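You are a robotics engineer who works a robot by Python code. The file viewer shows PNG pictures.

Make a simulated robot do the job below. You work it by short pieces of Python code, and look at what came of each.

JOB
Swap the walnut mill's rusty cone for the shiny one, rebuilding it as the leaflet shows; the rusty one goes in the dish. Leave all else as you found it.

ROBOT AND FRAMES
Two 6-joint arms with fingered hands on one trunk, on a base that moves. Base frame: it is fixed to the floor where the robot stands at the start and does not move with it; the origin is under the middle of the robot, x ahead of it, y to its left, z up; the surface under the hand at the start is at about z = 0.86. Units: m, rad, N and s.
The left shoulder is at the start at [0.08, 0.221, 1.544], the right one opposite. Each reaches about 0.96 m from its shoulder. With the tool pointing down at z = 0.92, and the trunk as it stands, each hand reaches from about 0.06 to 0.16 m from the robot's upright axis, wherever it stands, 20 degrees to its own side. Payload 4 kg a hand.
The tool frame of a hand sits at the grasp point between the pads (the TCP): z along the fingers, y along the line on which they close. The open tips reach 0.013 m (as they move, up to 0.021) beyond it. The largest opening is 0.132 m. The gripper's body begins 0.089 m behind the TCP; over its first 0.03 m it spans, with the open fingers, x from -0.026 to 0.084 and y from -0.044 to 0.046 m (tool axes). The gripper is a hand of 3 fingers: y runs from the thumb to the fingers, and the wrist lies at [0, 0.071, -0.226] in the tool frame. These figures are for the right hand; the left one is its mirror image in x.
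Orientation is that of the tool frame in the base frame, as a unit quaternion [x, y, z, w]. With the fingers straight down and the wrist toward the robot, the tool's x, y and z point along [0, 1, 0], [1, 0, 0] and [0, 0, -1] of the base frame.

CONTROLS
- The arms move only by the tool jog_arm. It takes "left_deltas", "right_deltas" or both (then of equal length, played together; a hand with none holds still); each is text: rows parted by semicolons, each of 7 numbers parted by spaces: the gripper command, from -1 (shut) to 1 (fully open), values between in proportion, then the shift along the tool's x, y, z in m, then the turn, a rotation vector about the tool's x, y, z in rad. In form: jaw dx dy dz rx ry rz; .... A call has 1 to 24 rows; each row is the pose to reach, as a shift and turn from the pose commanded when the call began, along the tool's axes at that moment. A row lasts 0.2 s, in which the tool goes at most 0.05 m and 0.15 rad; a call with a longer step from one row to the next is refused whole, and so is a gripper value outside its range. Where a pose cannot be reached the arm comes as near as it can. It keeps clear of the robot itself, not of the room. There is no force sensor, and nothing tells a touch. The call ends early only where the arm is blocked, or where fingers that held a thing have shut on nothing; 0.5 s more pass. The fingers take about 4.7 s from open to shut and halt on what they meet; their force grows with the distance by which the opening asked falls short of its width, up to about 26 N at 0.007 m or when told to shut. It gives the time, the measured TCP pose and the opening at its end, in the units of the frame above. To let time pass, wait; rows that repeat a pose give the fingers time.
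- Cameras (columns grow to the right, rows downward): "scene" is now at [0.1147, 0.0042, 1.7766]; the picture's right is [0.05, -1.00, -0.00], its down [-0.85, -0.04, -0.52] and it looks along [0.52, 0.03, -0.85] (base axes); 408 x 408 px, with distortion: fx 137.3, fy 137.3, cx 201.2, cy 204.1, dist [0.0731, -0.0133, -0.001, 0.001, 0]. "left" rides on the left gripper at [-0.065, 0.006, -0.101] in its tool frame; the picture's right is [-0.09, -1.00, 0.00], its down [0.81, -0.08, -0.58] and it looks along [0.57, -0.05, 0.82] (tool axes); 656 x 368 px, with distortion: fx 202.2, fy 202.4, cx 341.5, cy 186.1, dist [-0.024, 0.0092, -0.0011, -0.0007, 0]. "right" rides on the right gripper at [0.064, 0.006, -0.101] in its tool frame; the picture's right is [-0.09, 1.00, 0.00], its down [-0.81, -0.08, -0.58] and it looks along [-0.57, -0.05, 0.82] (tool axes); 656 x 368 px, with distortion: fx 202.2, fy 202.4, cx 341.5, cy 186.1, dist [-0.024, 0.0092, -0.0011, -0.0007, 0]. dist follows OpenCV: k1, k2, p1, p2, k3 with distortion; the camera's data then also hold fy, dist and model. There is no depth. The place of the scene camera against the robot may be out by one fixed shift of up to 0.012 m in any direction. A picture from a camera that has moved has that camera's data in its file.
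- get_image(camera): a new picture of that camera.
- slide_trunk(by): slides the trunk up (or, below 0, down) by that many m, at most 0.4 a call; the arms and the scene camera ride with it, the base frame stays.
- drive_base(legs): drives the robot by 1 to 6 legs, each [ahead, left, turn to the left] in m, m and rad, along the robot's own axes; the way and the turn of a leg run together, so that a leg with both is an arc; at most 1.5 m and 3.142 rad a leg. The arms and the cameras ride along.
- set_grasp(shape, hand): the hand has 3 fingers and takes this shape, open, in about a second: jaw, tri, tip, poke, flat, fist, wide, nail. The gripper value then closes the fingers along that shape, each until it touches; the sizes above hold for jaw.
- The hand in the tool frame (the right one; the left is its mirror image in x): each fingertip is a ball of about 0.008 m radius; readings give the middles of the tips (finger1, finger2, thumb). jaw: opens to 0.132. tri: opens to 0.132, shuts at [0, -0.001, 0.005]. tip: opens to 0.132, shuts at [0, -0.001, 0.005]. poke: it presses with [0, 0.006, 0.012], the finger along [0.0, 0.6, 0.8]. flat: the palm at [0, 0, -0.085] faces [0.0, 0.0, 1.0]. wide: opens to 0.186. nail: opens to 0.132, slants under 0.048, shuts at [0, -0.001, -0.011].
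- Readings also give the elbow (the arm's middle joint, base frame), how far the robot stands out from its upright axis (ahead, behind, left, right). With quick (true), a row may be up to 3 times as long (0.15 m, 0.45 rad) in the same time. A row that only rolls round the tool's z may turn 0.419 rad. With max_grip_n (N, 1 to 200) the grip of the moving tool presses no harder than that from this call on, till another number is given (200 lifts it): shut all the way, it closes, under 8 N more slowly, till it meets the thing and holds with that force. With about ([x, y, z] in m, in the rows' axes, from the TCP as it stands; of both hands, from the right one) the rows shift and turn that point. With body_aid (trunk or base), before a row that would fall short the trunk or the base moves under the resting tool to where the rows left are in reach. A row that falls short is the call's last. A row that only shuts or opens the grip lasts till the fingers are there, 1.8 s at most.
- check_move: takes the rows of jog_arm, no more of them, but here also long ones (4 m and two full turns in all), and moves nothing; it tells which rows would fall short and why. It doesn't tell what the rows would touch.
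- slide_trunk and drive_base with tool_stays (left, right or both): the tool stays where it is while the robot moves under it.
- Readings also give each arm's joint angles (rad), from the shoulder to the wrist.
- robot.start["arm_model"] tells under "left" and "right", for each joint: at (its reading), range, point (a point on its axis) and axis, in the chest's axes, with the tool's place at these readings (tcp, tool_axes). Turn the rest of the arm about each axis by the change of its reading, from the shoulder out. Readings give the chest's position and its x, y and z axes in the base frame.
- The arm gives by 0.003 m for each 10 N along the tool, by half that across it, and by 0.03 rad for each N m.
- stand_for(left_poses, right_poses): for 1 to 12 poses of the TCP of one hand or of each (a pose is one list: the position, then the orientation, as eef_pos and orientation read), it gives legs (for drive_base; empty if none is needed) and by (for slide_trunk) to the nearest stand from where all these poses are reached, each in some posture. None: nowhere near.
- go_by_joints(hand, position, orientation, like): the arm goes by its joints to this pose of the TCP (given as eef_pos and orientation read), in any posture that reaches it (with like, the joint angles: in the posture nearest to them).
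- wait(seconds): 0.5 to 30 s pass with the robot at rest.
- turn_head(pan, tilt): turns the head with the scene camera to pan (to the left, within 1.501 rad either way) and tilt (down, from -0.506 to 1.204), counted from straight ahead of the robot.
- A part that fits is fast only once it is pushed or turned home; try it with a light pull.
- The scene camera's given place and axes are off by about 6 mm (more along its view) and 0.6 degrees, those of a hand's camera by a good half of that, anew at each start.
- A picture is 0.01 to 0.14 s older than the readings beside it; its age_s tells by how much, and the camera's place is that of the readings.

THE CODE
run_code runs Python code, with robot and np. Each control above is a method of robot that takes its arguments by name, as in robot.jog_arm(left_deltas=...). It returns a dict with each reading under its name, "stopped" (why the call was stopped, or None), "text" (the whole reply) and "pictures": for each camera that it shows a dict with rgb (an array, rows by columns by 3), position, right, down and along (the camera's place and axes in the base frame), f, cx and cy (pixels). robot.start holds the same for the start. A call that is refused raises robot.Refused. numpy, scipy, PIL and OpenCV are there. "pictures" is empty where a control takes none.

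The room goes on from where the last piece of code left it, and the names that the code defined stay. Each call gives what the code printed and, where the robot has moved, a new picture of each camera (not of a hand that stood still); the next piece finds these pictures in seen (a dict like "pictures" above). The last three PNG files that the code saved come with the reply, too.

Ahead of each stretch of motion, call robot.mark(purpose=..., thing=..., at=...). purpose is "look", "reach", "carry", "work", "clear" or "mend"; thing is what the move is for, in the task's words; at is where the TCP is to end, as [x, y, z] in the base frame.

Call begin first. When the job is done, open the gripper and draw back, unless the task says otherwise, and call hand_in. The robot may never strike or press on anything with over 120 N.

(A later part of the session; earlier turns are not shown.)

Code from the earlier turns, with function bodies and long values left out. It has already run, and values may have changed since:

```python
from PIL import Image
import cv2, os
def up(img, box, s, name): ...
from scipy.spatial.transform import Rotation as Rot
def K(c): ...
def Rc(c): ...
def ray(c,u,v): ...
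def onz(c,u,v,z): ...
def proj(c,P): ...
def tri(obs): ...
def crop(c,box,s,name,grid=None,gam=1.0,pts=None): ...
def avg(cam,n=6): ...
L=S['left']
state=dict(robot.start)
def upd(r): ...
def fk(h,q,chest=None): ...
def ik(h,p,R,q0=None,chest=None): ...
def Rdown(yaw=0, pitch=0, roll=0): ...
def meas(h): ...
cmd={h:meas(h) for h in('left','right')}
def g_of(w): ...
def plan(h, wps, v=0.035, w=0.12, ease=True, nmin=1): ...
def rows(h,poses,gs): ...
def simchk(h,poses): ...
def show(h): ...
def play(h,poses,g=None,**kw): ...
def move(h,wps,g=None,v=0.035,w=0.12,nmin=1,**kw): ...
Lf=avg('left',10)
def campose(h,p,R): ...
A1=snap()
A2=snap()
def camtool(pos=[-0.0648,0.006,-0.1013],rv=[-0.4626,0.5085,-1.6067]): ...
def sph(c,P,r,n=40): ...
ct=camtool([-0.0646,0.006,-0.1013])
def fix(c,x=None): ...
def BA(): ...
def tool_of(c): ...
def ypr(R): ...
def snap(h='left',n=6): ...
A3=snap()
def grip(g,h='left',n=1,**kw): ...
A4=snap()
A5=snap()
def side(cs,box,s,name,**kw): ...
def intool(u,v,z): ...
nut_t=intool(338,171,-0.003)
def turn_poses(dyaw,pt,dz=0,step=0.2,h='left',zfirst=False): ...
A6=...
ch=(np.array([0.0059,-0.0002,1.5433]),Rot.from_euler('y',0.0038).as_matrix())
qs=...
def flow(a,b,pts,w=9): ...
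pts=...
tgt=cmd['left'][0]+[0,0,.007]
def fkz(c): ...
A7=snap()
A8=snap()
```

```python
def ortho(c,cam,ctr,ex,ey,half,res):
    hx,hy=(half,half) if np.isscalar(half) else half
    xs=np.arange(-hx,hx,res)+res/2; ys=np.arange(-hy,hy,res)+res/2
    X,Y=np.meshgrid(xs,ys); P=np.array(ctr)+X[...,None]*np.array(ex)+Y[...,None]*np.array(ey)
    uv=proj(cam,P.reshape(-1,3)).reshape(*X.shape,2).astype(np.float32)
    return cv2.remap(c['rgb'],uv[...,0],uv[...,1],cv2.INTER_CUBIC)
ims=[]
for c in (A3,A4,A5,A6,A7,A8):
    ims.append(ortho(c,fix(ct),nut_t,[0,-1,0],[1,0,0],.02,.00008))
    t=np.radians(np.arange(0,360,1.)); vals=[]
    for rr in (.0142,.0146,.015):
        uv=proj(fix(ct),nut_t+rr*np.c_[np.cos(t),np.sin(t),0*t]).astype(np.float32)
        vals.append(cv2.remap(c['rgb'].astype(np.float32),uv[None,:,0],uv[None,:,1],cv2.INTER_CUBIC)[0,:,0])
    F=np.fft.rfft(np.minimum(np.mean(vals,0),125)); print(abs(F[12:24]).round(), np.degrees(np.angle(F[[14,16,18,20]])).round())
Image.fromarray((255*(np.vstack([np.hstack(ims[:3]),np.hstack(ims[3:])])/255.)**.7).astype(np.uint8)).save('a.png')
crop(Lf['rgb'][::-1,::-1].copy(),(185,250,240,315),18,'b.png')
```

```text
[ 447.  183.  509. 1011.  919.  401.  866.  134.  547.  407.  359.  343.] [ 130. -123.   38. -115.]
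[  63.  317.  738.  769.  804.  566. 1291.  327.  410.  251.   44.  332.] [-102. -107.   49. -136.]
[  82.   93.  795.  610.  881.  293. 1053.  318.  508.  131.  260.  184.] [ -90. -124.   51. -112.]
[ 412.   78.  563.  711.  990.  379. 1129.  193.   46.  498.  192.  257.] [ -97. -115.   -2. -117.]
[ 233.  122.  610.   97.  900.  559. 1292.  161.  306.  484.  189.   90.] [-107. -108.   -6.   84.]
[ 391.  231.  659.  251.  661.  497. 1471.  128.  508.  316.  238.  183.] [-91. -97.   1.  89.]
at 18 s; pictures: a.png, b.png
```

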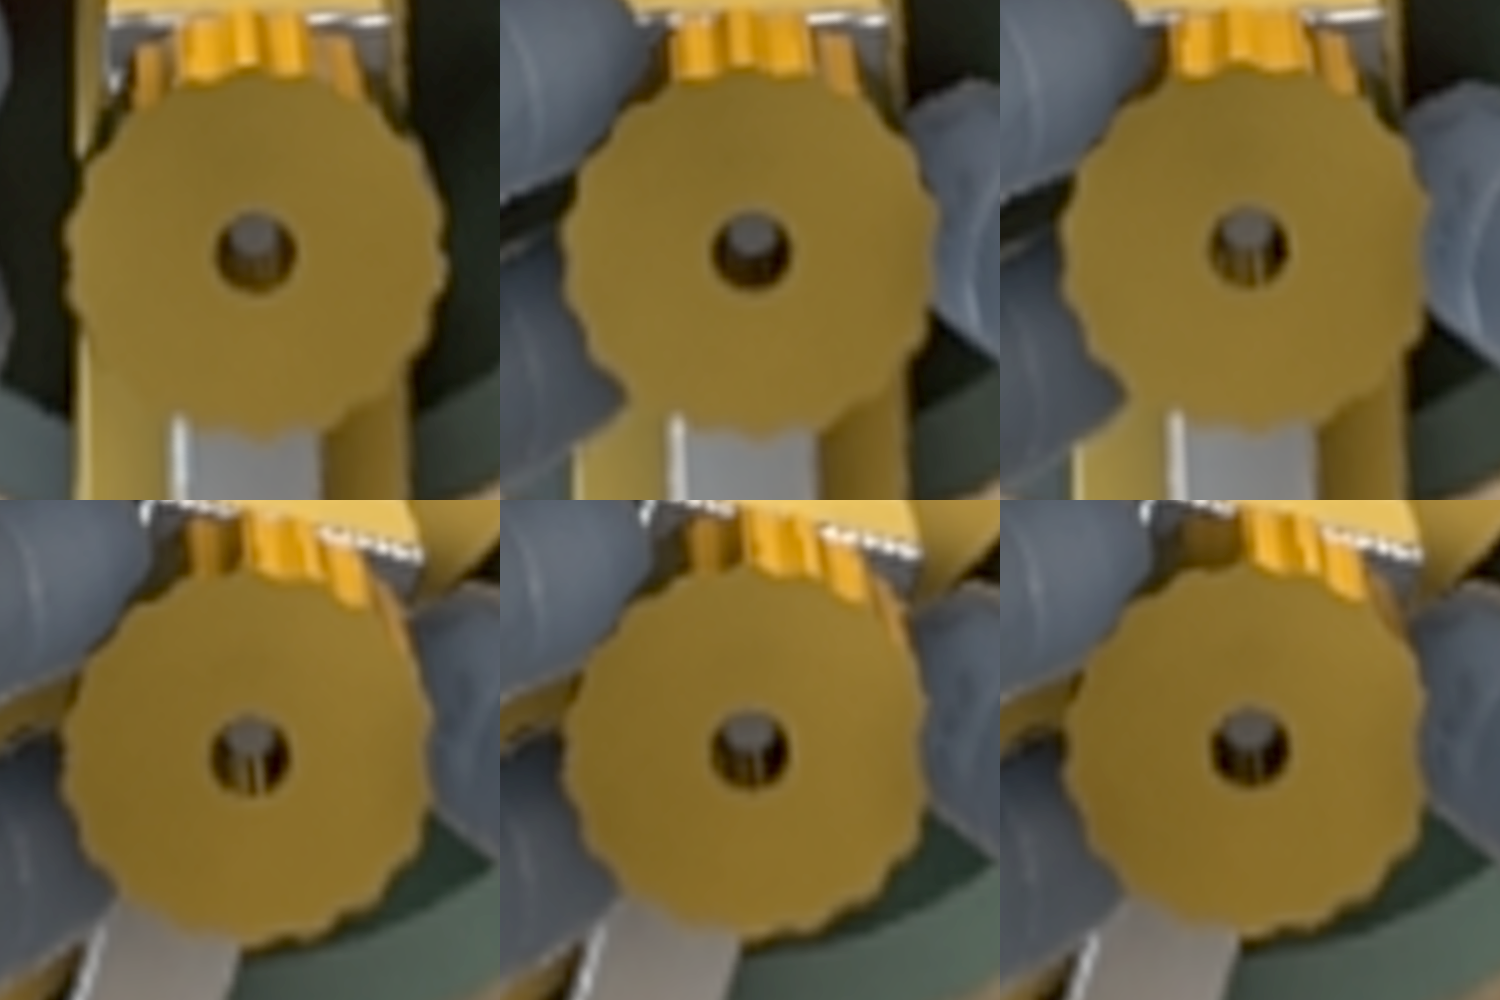

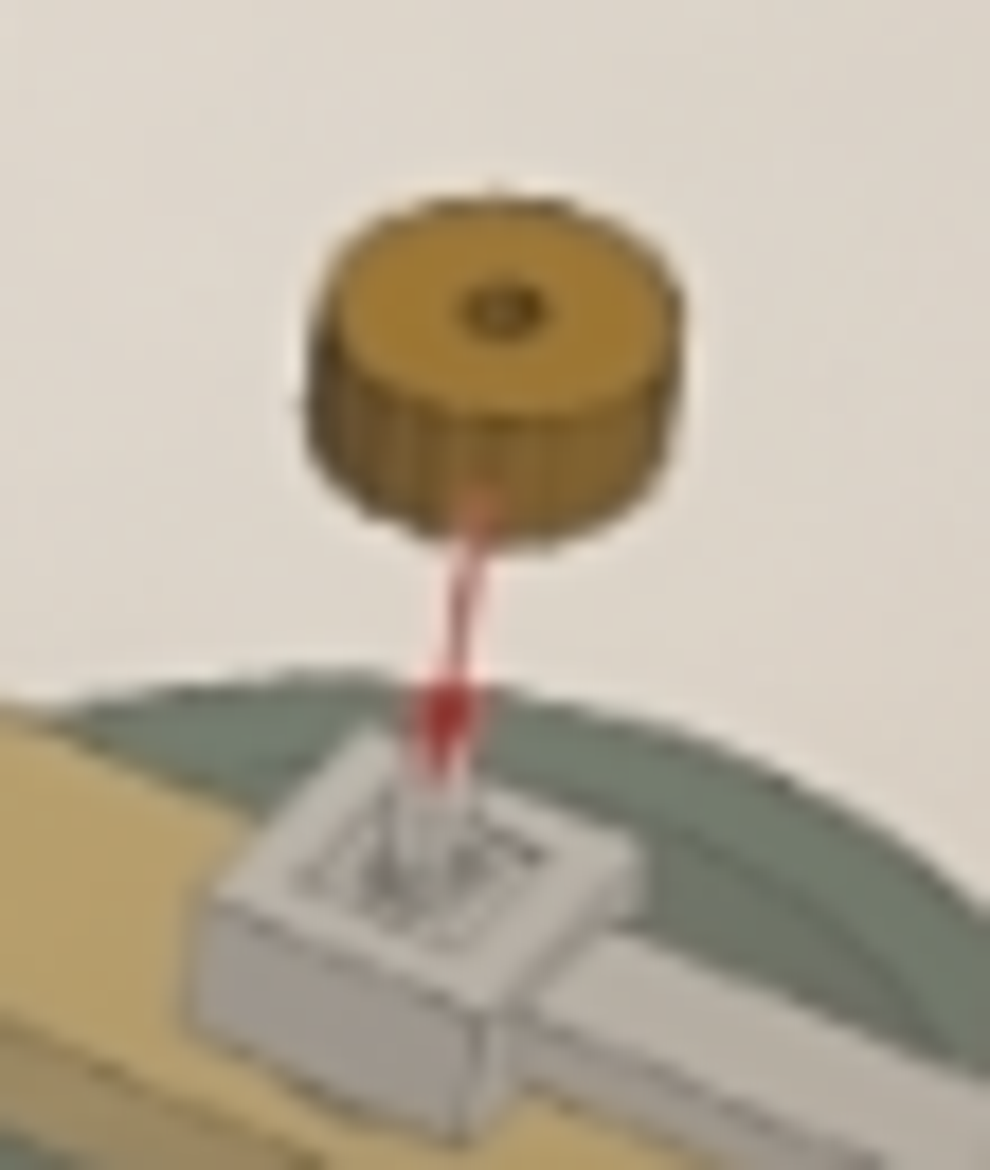

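```python
def knurl(c,ctr=None):
    ctr=nut_t if ctr is None else ctr
    t=np.radians(np.arange(0,360,1.)); vals=[]
    for rr in (.0142,.0146,.015):
        uv=proj(fix(ct),ctr+rr*np.c_[np.cos(t),np.sin(t),0*t]).astype(np.float32)
        vals.append(cv2.remap(c['rgb'].astype(np.float32),uv[None,:,0],uv[None,:,1],cv2.INTER_CUBIC)[0,:,0])
    F=np.fft.rfft(np.minimum(np.mean(vals,0),125)); return round(abs(F[18])), round(-np.degrees(np.angle(F[18]))/18,1)
poses=turn_poses(50,nut_t,-0.0045,step=0.14,zfirst=True)
if simchk('left',poses):
    robot.mark(purpose='work',thing='cap nut of the walnut mill',at=list(poses[-1][0]))
    r=play('left',poses)
    A9=snap(); fkz(A9); print(knurl(A8),knurl(A9),state['chest position'],state['chest axes'])
    side([A8,A9],(250,15,430,285),4.3,'a.png',grid=10,gam=.8)
    side([A4,A8,A9],(305,130,370,200),8,'b.png',gam=.6)
```

```text
n 7 maxerr 0.0000 qmin [-0.3   0.49  0.    1.03 -0.71 -1.96 -1.91] qmax [-0.28  0.65  0.    1.31 -0.66 -1.58 -1.26]
left t 20.2 pos [0.6489 0.1199 1.037 ] err mm [ 2.4  0.  -5. ] rot err [ 0.0058  0.0026 -0.0038] w 0.023 stopped None
tool(cam) [0.647  0.1216 1.0377] [-79.2   -0.17   0.32] | cmd [0.6465 0.1199 1.042 ] [-79.  -0.  -0.] | meas [0.6489 0.1199 1.037 ] [-79.22  -0.15   0.33] tips [[-0.0119, 0.0181, 0.0037], [0.0121, 0.0176, 0.0048], [0.0001, -0.0196, 0.0034]]
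fk [0.6468 0.1201 1.0373] [-79.13   0.15   0.32]
(1471, np.float32(-0.1)) (2790, np.float32(-0.6)) [0.0069, -0.0001, 1.5432] [[1.0, 0.0, -0.0044], [0.0, 1.0, -0.0001], [0.0044, 0.0001, 1.0]]
at 20 s; pictures: scene, left, a.png, b.png
```

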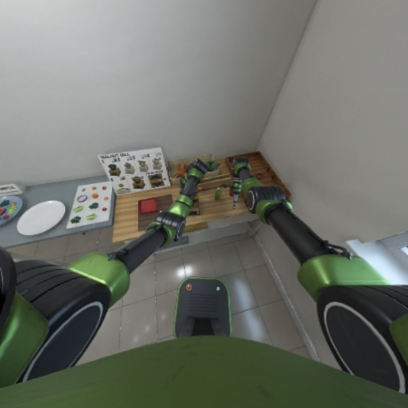

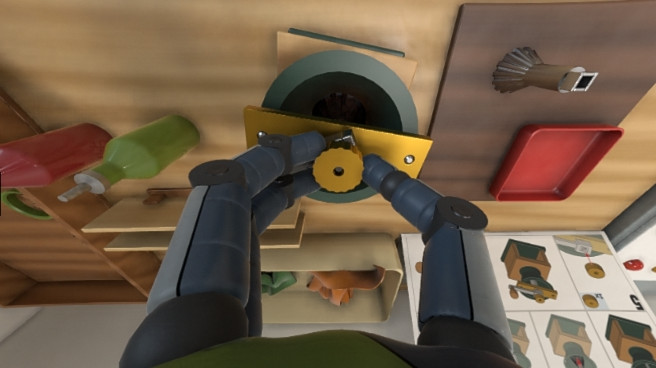

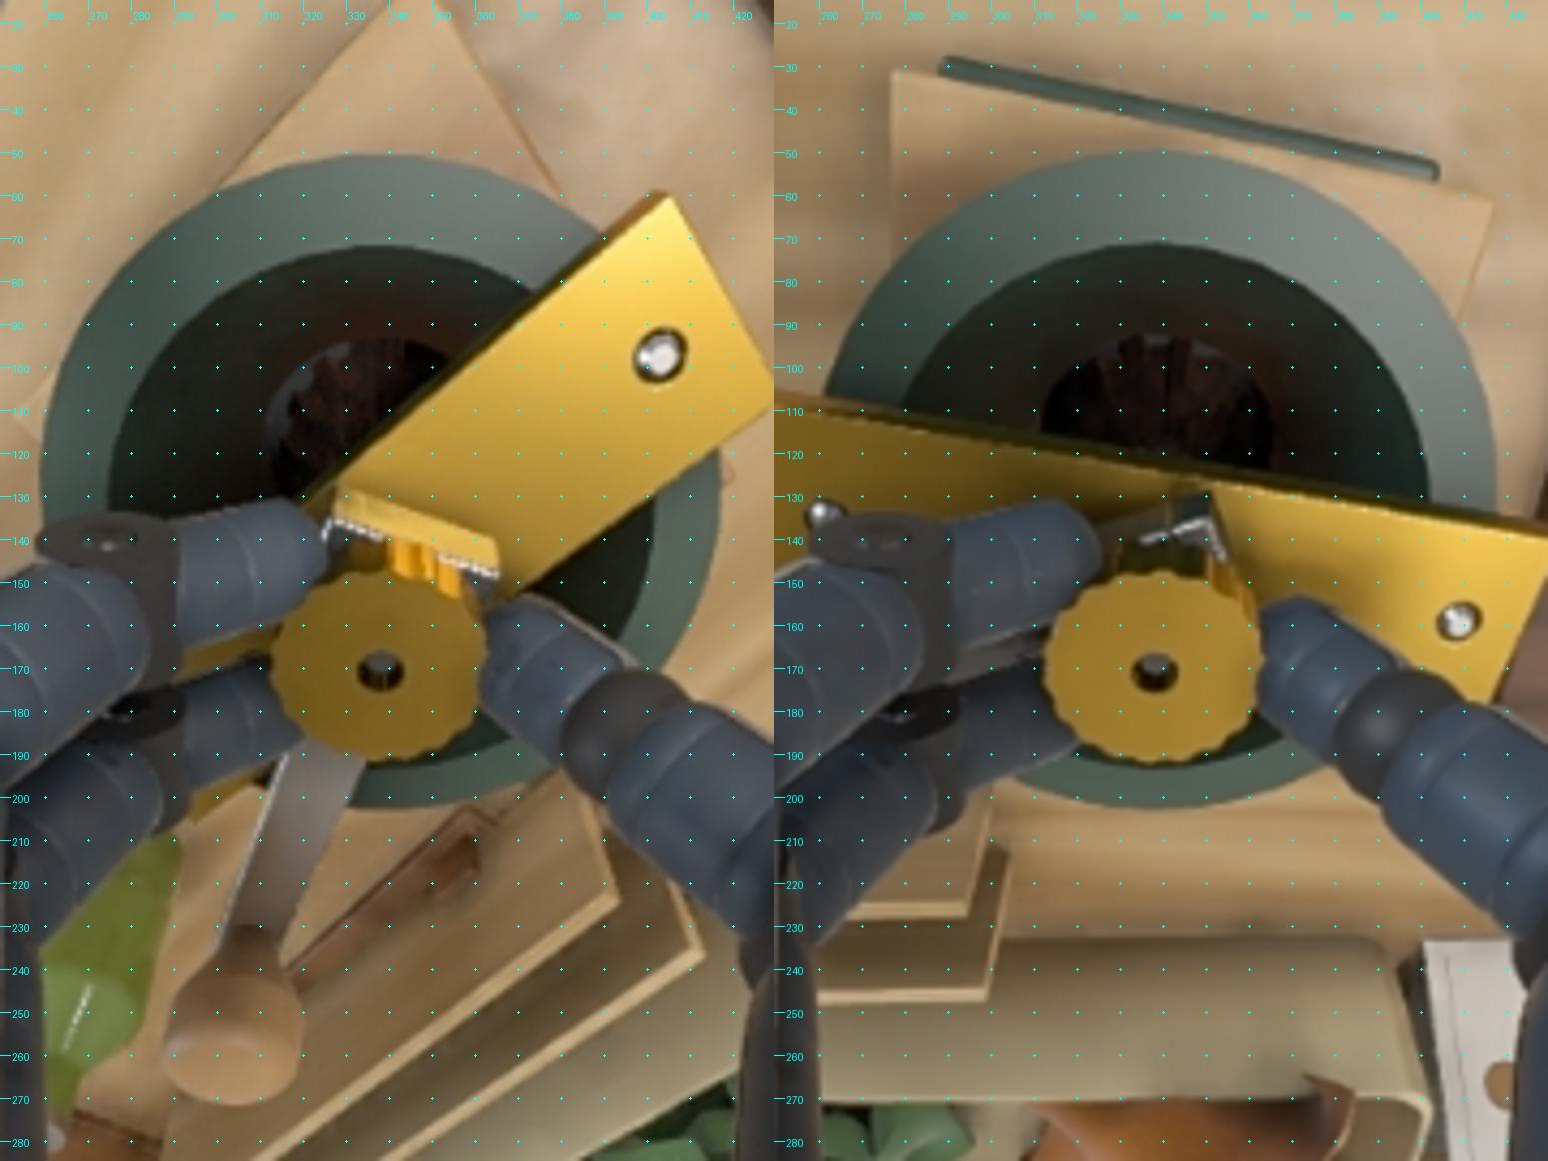

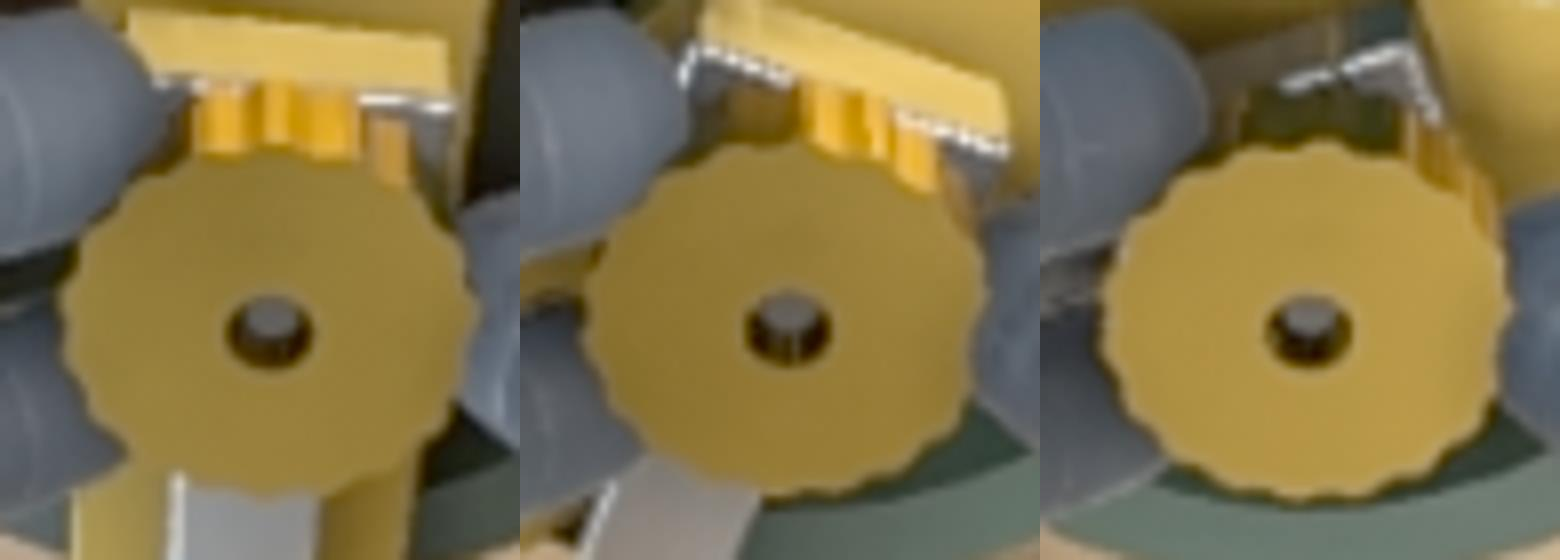

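```python
tgt=cmd['left'][0]+[0,0,.009]
robot.mark(purpose='work',thing='cap nut of the walnut mill',at=list(tgt))
r=move('left',[(tgt,None)],v=0.002,max_grip_n=200)
A10=snap(); fkz(A10); print(knurl(A10),state['chest position'],state['chest axes'])
side([A9,A10],(250,15,430,285),4.3,'a.png',grid=10,gam=.8)
side([A4,A9,A10],(305,130,370,200),8,'b.png',gam=.6)
```

```text
n 6 maxerr 0.0000 qmin [-0.29  0.66  0.    1.02 -0.67 -1.97 -1.28] qmax [-0.29  0.66  0.    1.04 -0.66 -1.96 -1.26]
left t 21.7 pos [0.6484 0.119  1.041 ] err mm [  1.9  -0.9 -10. ] rot err [ 0.0064 -0.0034 -0.0038] w 0.0212 stopped None
tool(cam) [0.6485 0.1204 1.0401] [-79.25   0.22   0.28] | cmd [0.6465 0.1199 1.051 ] [-79.  -0.  -0.] | meas [0.6484 0.119  1.041 ] [-79.22   0.2    0.36] tips [[-0.0116, 0.0181, 0.0051], [0.0116, 0.019, 0.0056], [-0.0005, -0.0181, 0.0034]]
fk [0.6459 0.1193 1.0414] [-79.22   0.49   0.41]
(486, np.float32(1.5)) [0.0085, -0.0004, 1.5427] [[1.0, 0.0, -0.006], [0.0, 1.0, -0.0001], [0.006, 0.0001, 1.0]]
at 22 s; pictures: scene, left, a.png, b.png
```

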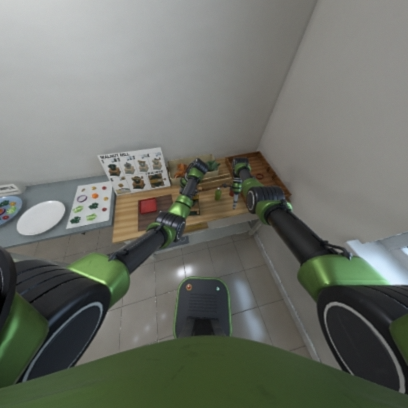

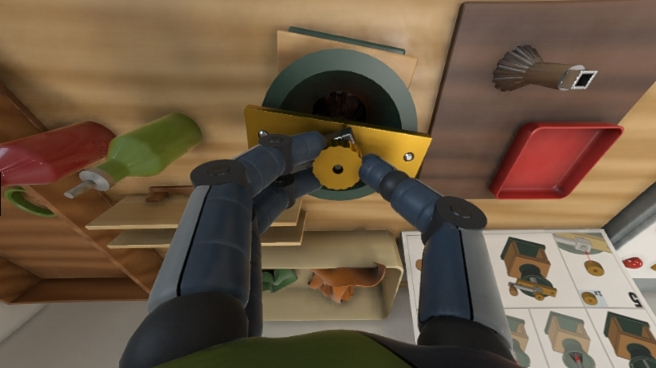

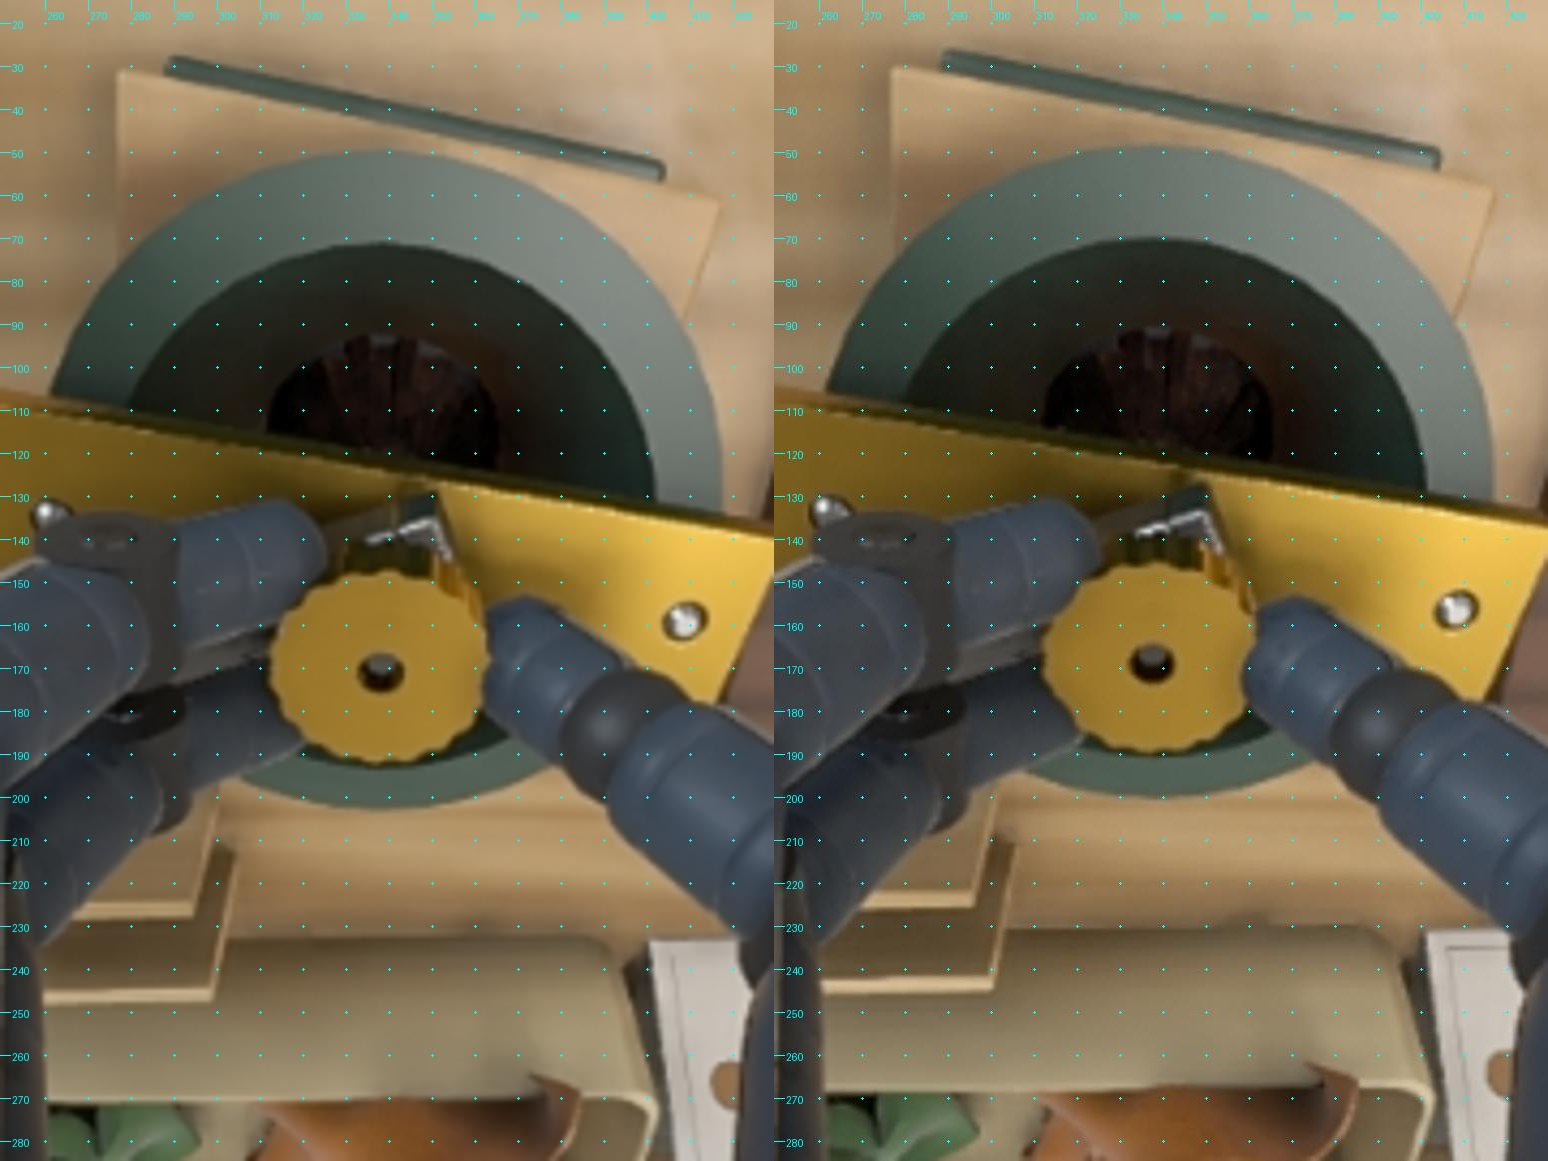

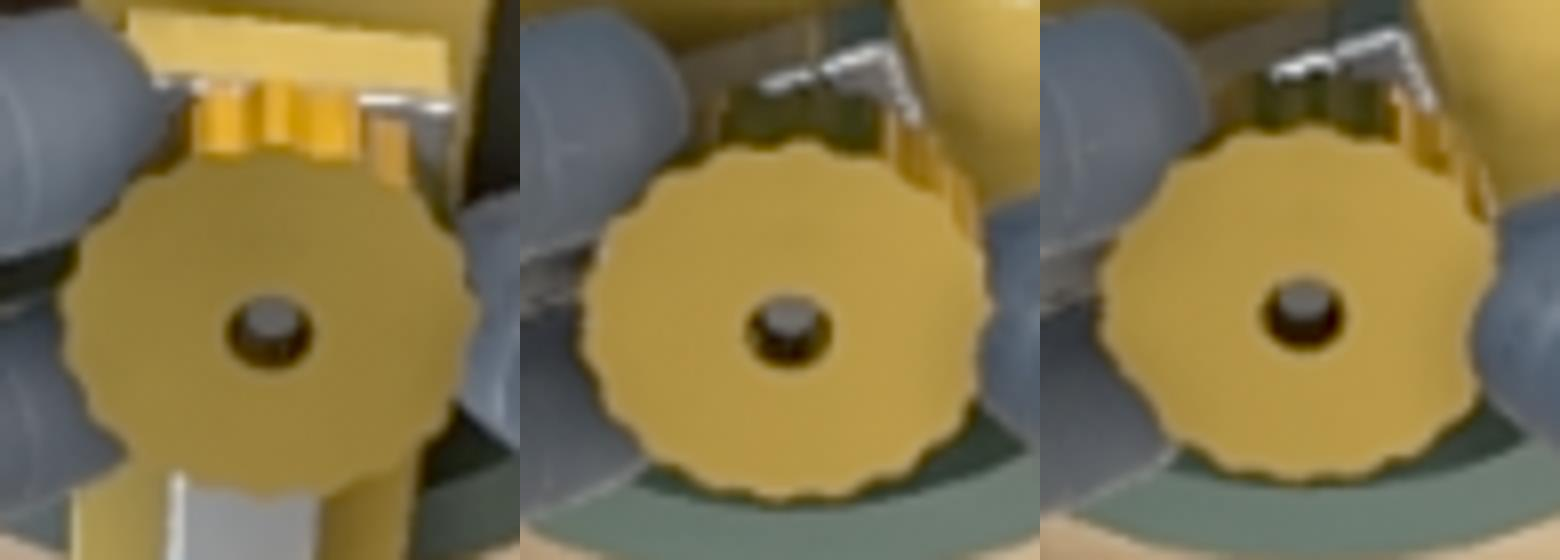

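```python
p,R=cmd['left']
robot.mark(purpose='work',thing='cap nut of the walnut mill',at=[0.648,0.119,1.036])
go=g_of(0.042)
pre=[(p+[0,0,-.006],R),(p+[0,0,-.011],R),(p+[0,0,-.011],R)]
sv=cmd['left']; cmd['left']=pre[-1]; tp=turn_poses(-102,nut_t,-0.004,step=0.25); cmd['left']=sv
poses=pre+tp
if simchk('left',poses):
    r=play('left',poses,[-1,-1,go]+[go]*len(tp))
    A11=snap(); fkz(A11)
    side([A3,A11],(250,15,430,285),4.3,'a.png',grid=10,gam=.8)
    side([A3,A11],(305,125,370,200),12,'b.png',gam=.6)
    crop(A9,(230,0,656,250),3.7,'c.png',grid=10,gam=.8)
```

```text
n 11 maxerr 0.0000 qmin [-0.3   0.36  0.    1.02 -0.71 -1.97 -2.95] qmax [-0.2   0.65  0.    1.49 -0.13 -1.16 -1.26]
left t 25.4 pos [0.6493 0.1181 1.0327] err mm [ 1.  -0.8 -3.3] rot err [ 0.0112 -0.0086 -0.0023] w 0.0415 stopped None
tool(cam) [0.6501 0.1198 1.0329] [178.83   0.44   0.58] | cmd [0.6483 0.1189 1.036 ] [179.   0.   0.] | meas [0.6493 0.1181 1.0327] [178.86   0.49   0.64] tips [[-0.0116, 0.0288, 0.0046], [0.0122, 0.029, 0.0054], [-0.0003, -0.0301, 0.0048]]
fk [0.6503 0.1177 1.0331] [178.84   0.73   0.49]
at 25 s; pictures: scene, left, a.png, b.png, c.png
```

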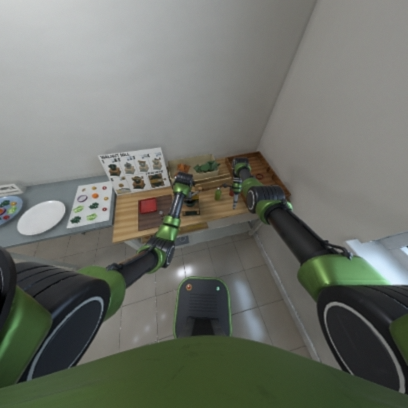

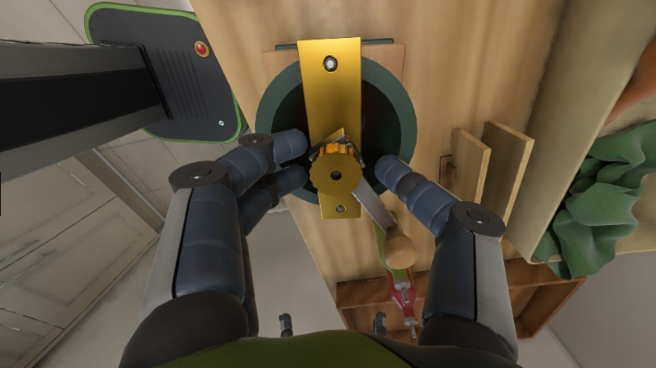

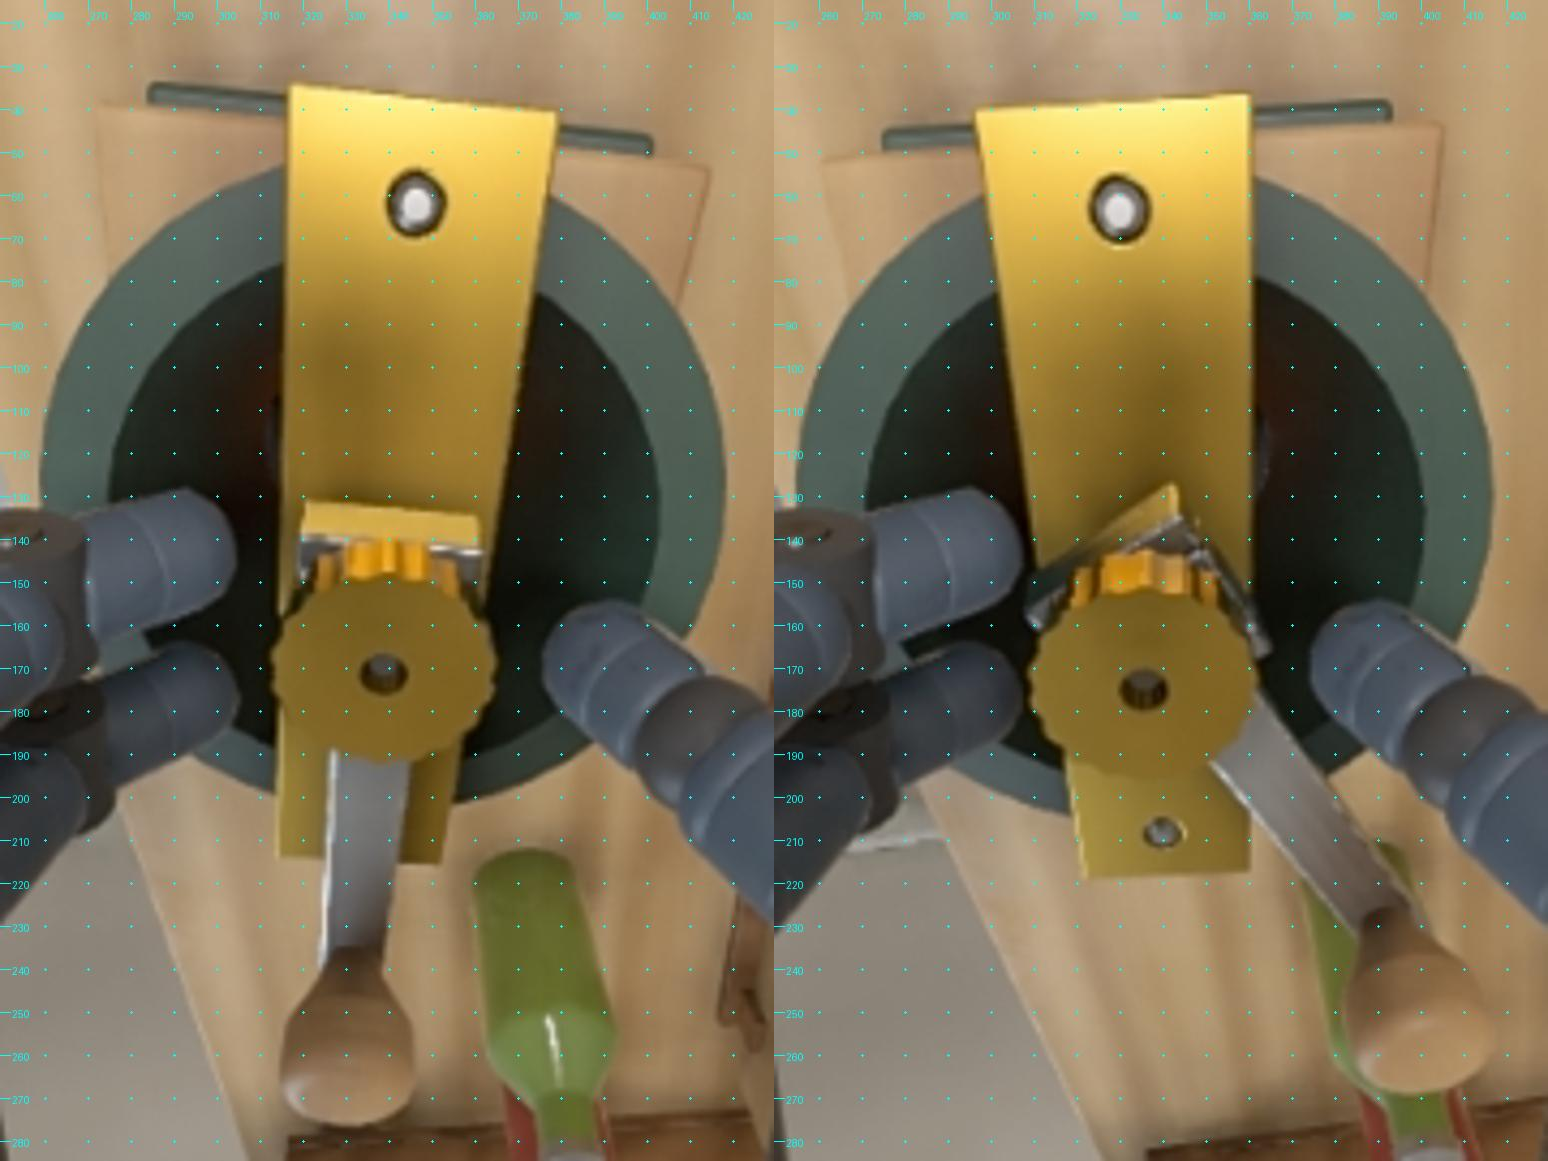

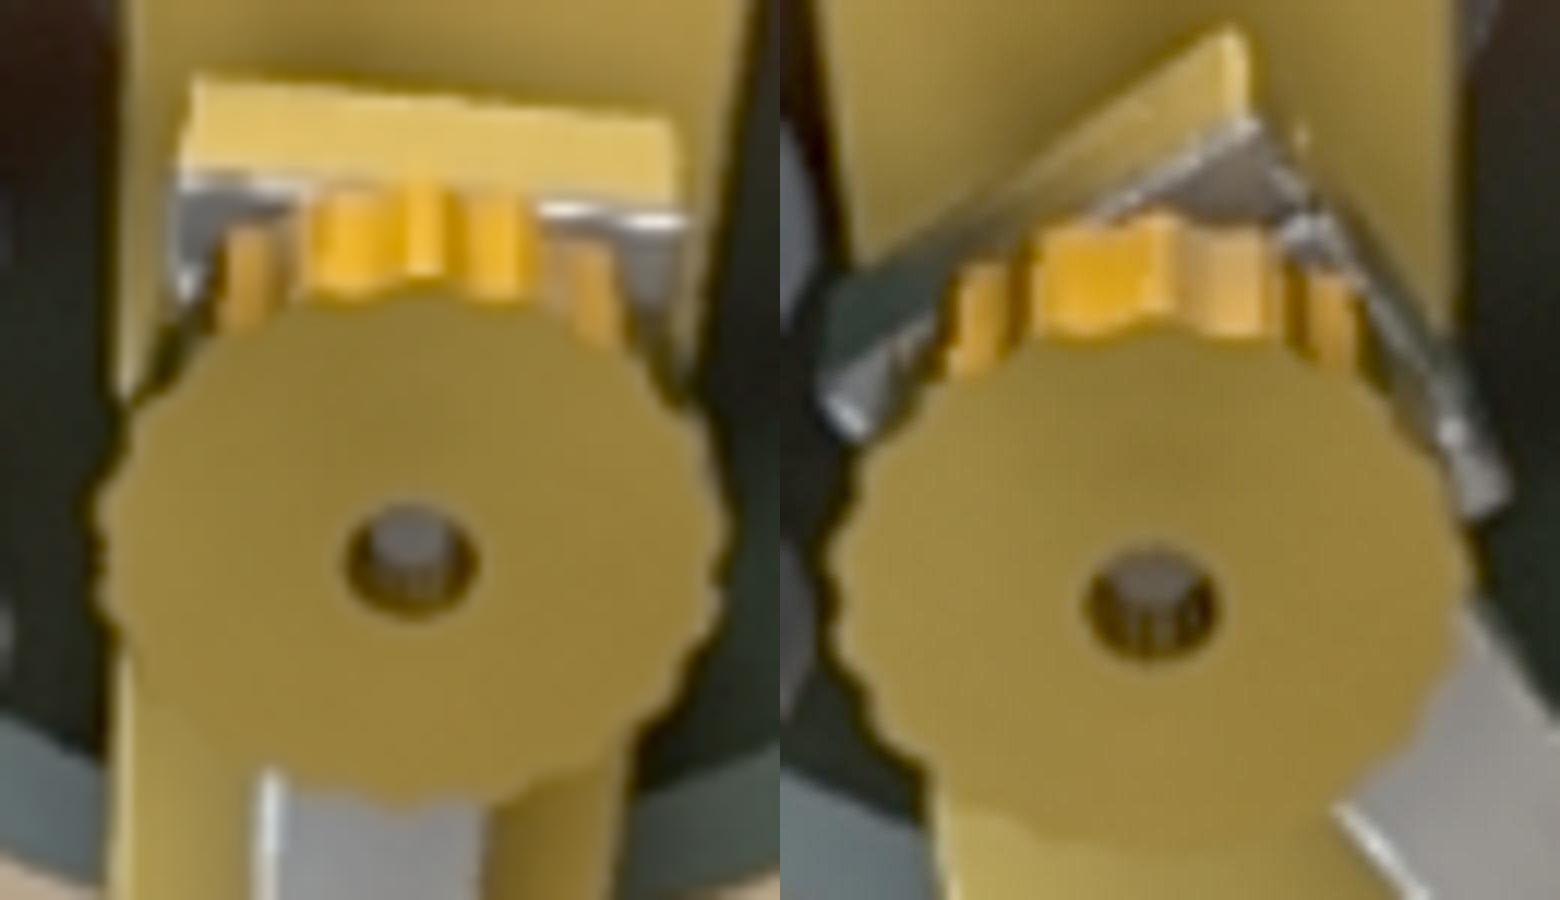

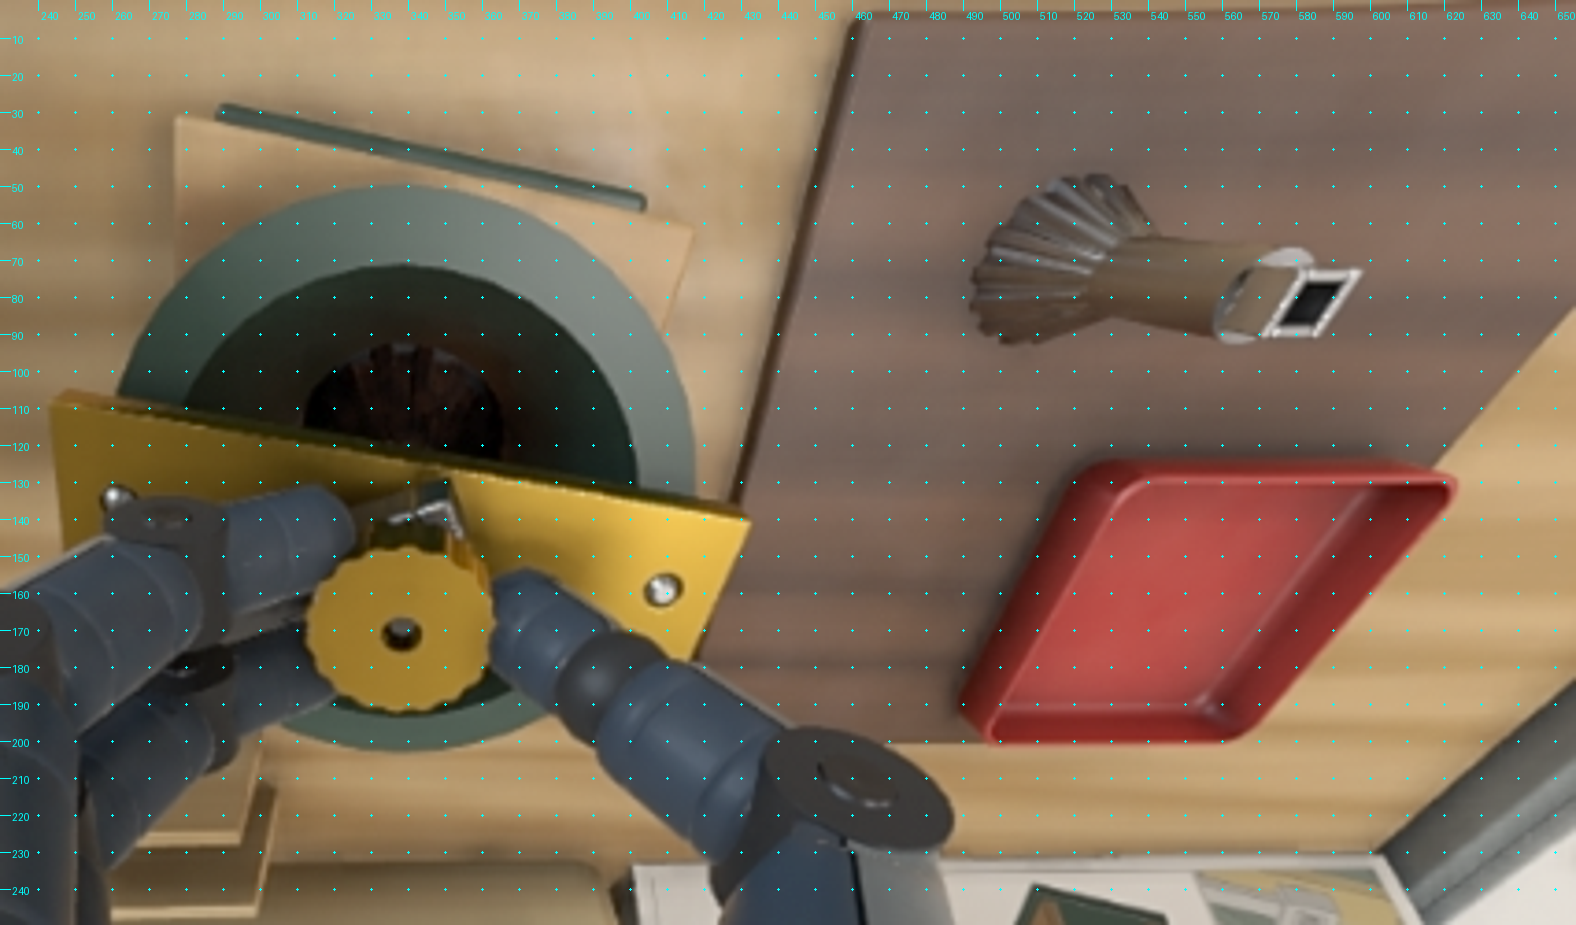

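```python
# undo my earlier re-basing of the commanded pose (book-keeping only)
C0=(np.array([0.646,0.116,1.058]),Rdown(-173.9)); M0=tool_of(A2); TR=C0[1]@M0[1].T
cmd['left']=(C0[0]+TR@(cmd['left'][0]-M0[0]),TR@cmd['left'][1]); print(cmd['left'][0],ypr(cmd['left'][1]))
crop(A11,(250,25,415,230),6.5,'a.png',grid=10,gam=.8)
crop(A3,(260,25,425,230),6.5,'b.png',grid=10,gam=.8)
crop(A9,(235,20,440,200),7,'c.png',grid=10,gam=.8)
```

```text
[0.6504 0.119  1.0316] [178.88   0.2    0.44]
at 25 s; pictures: a.png, b.png, c.png
```

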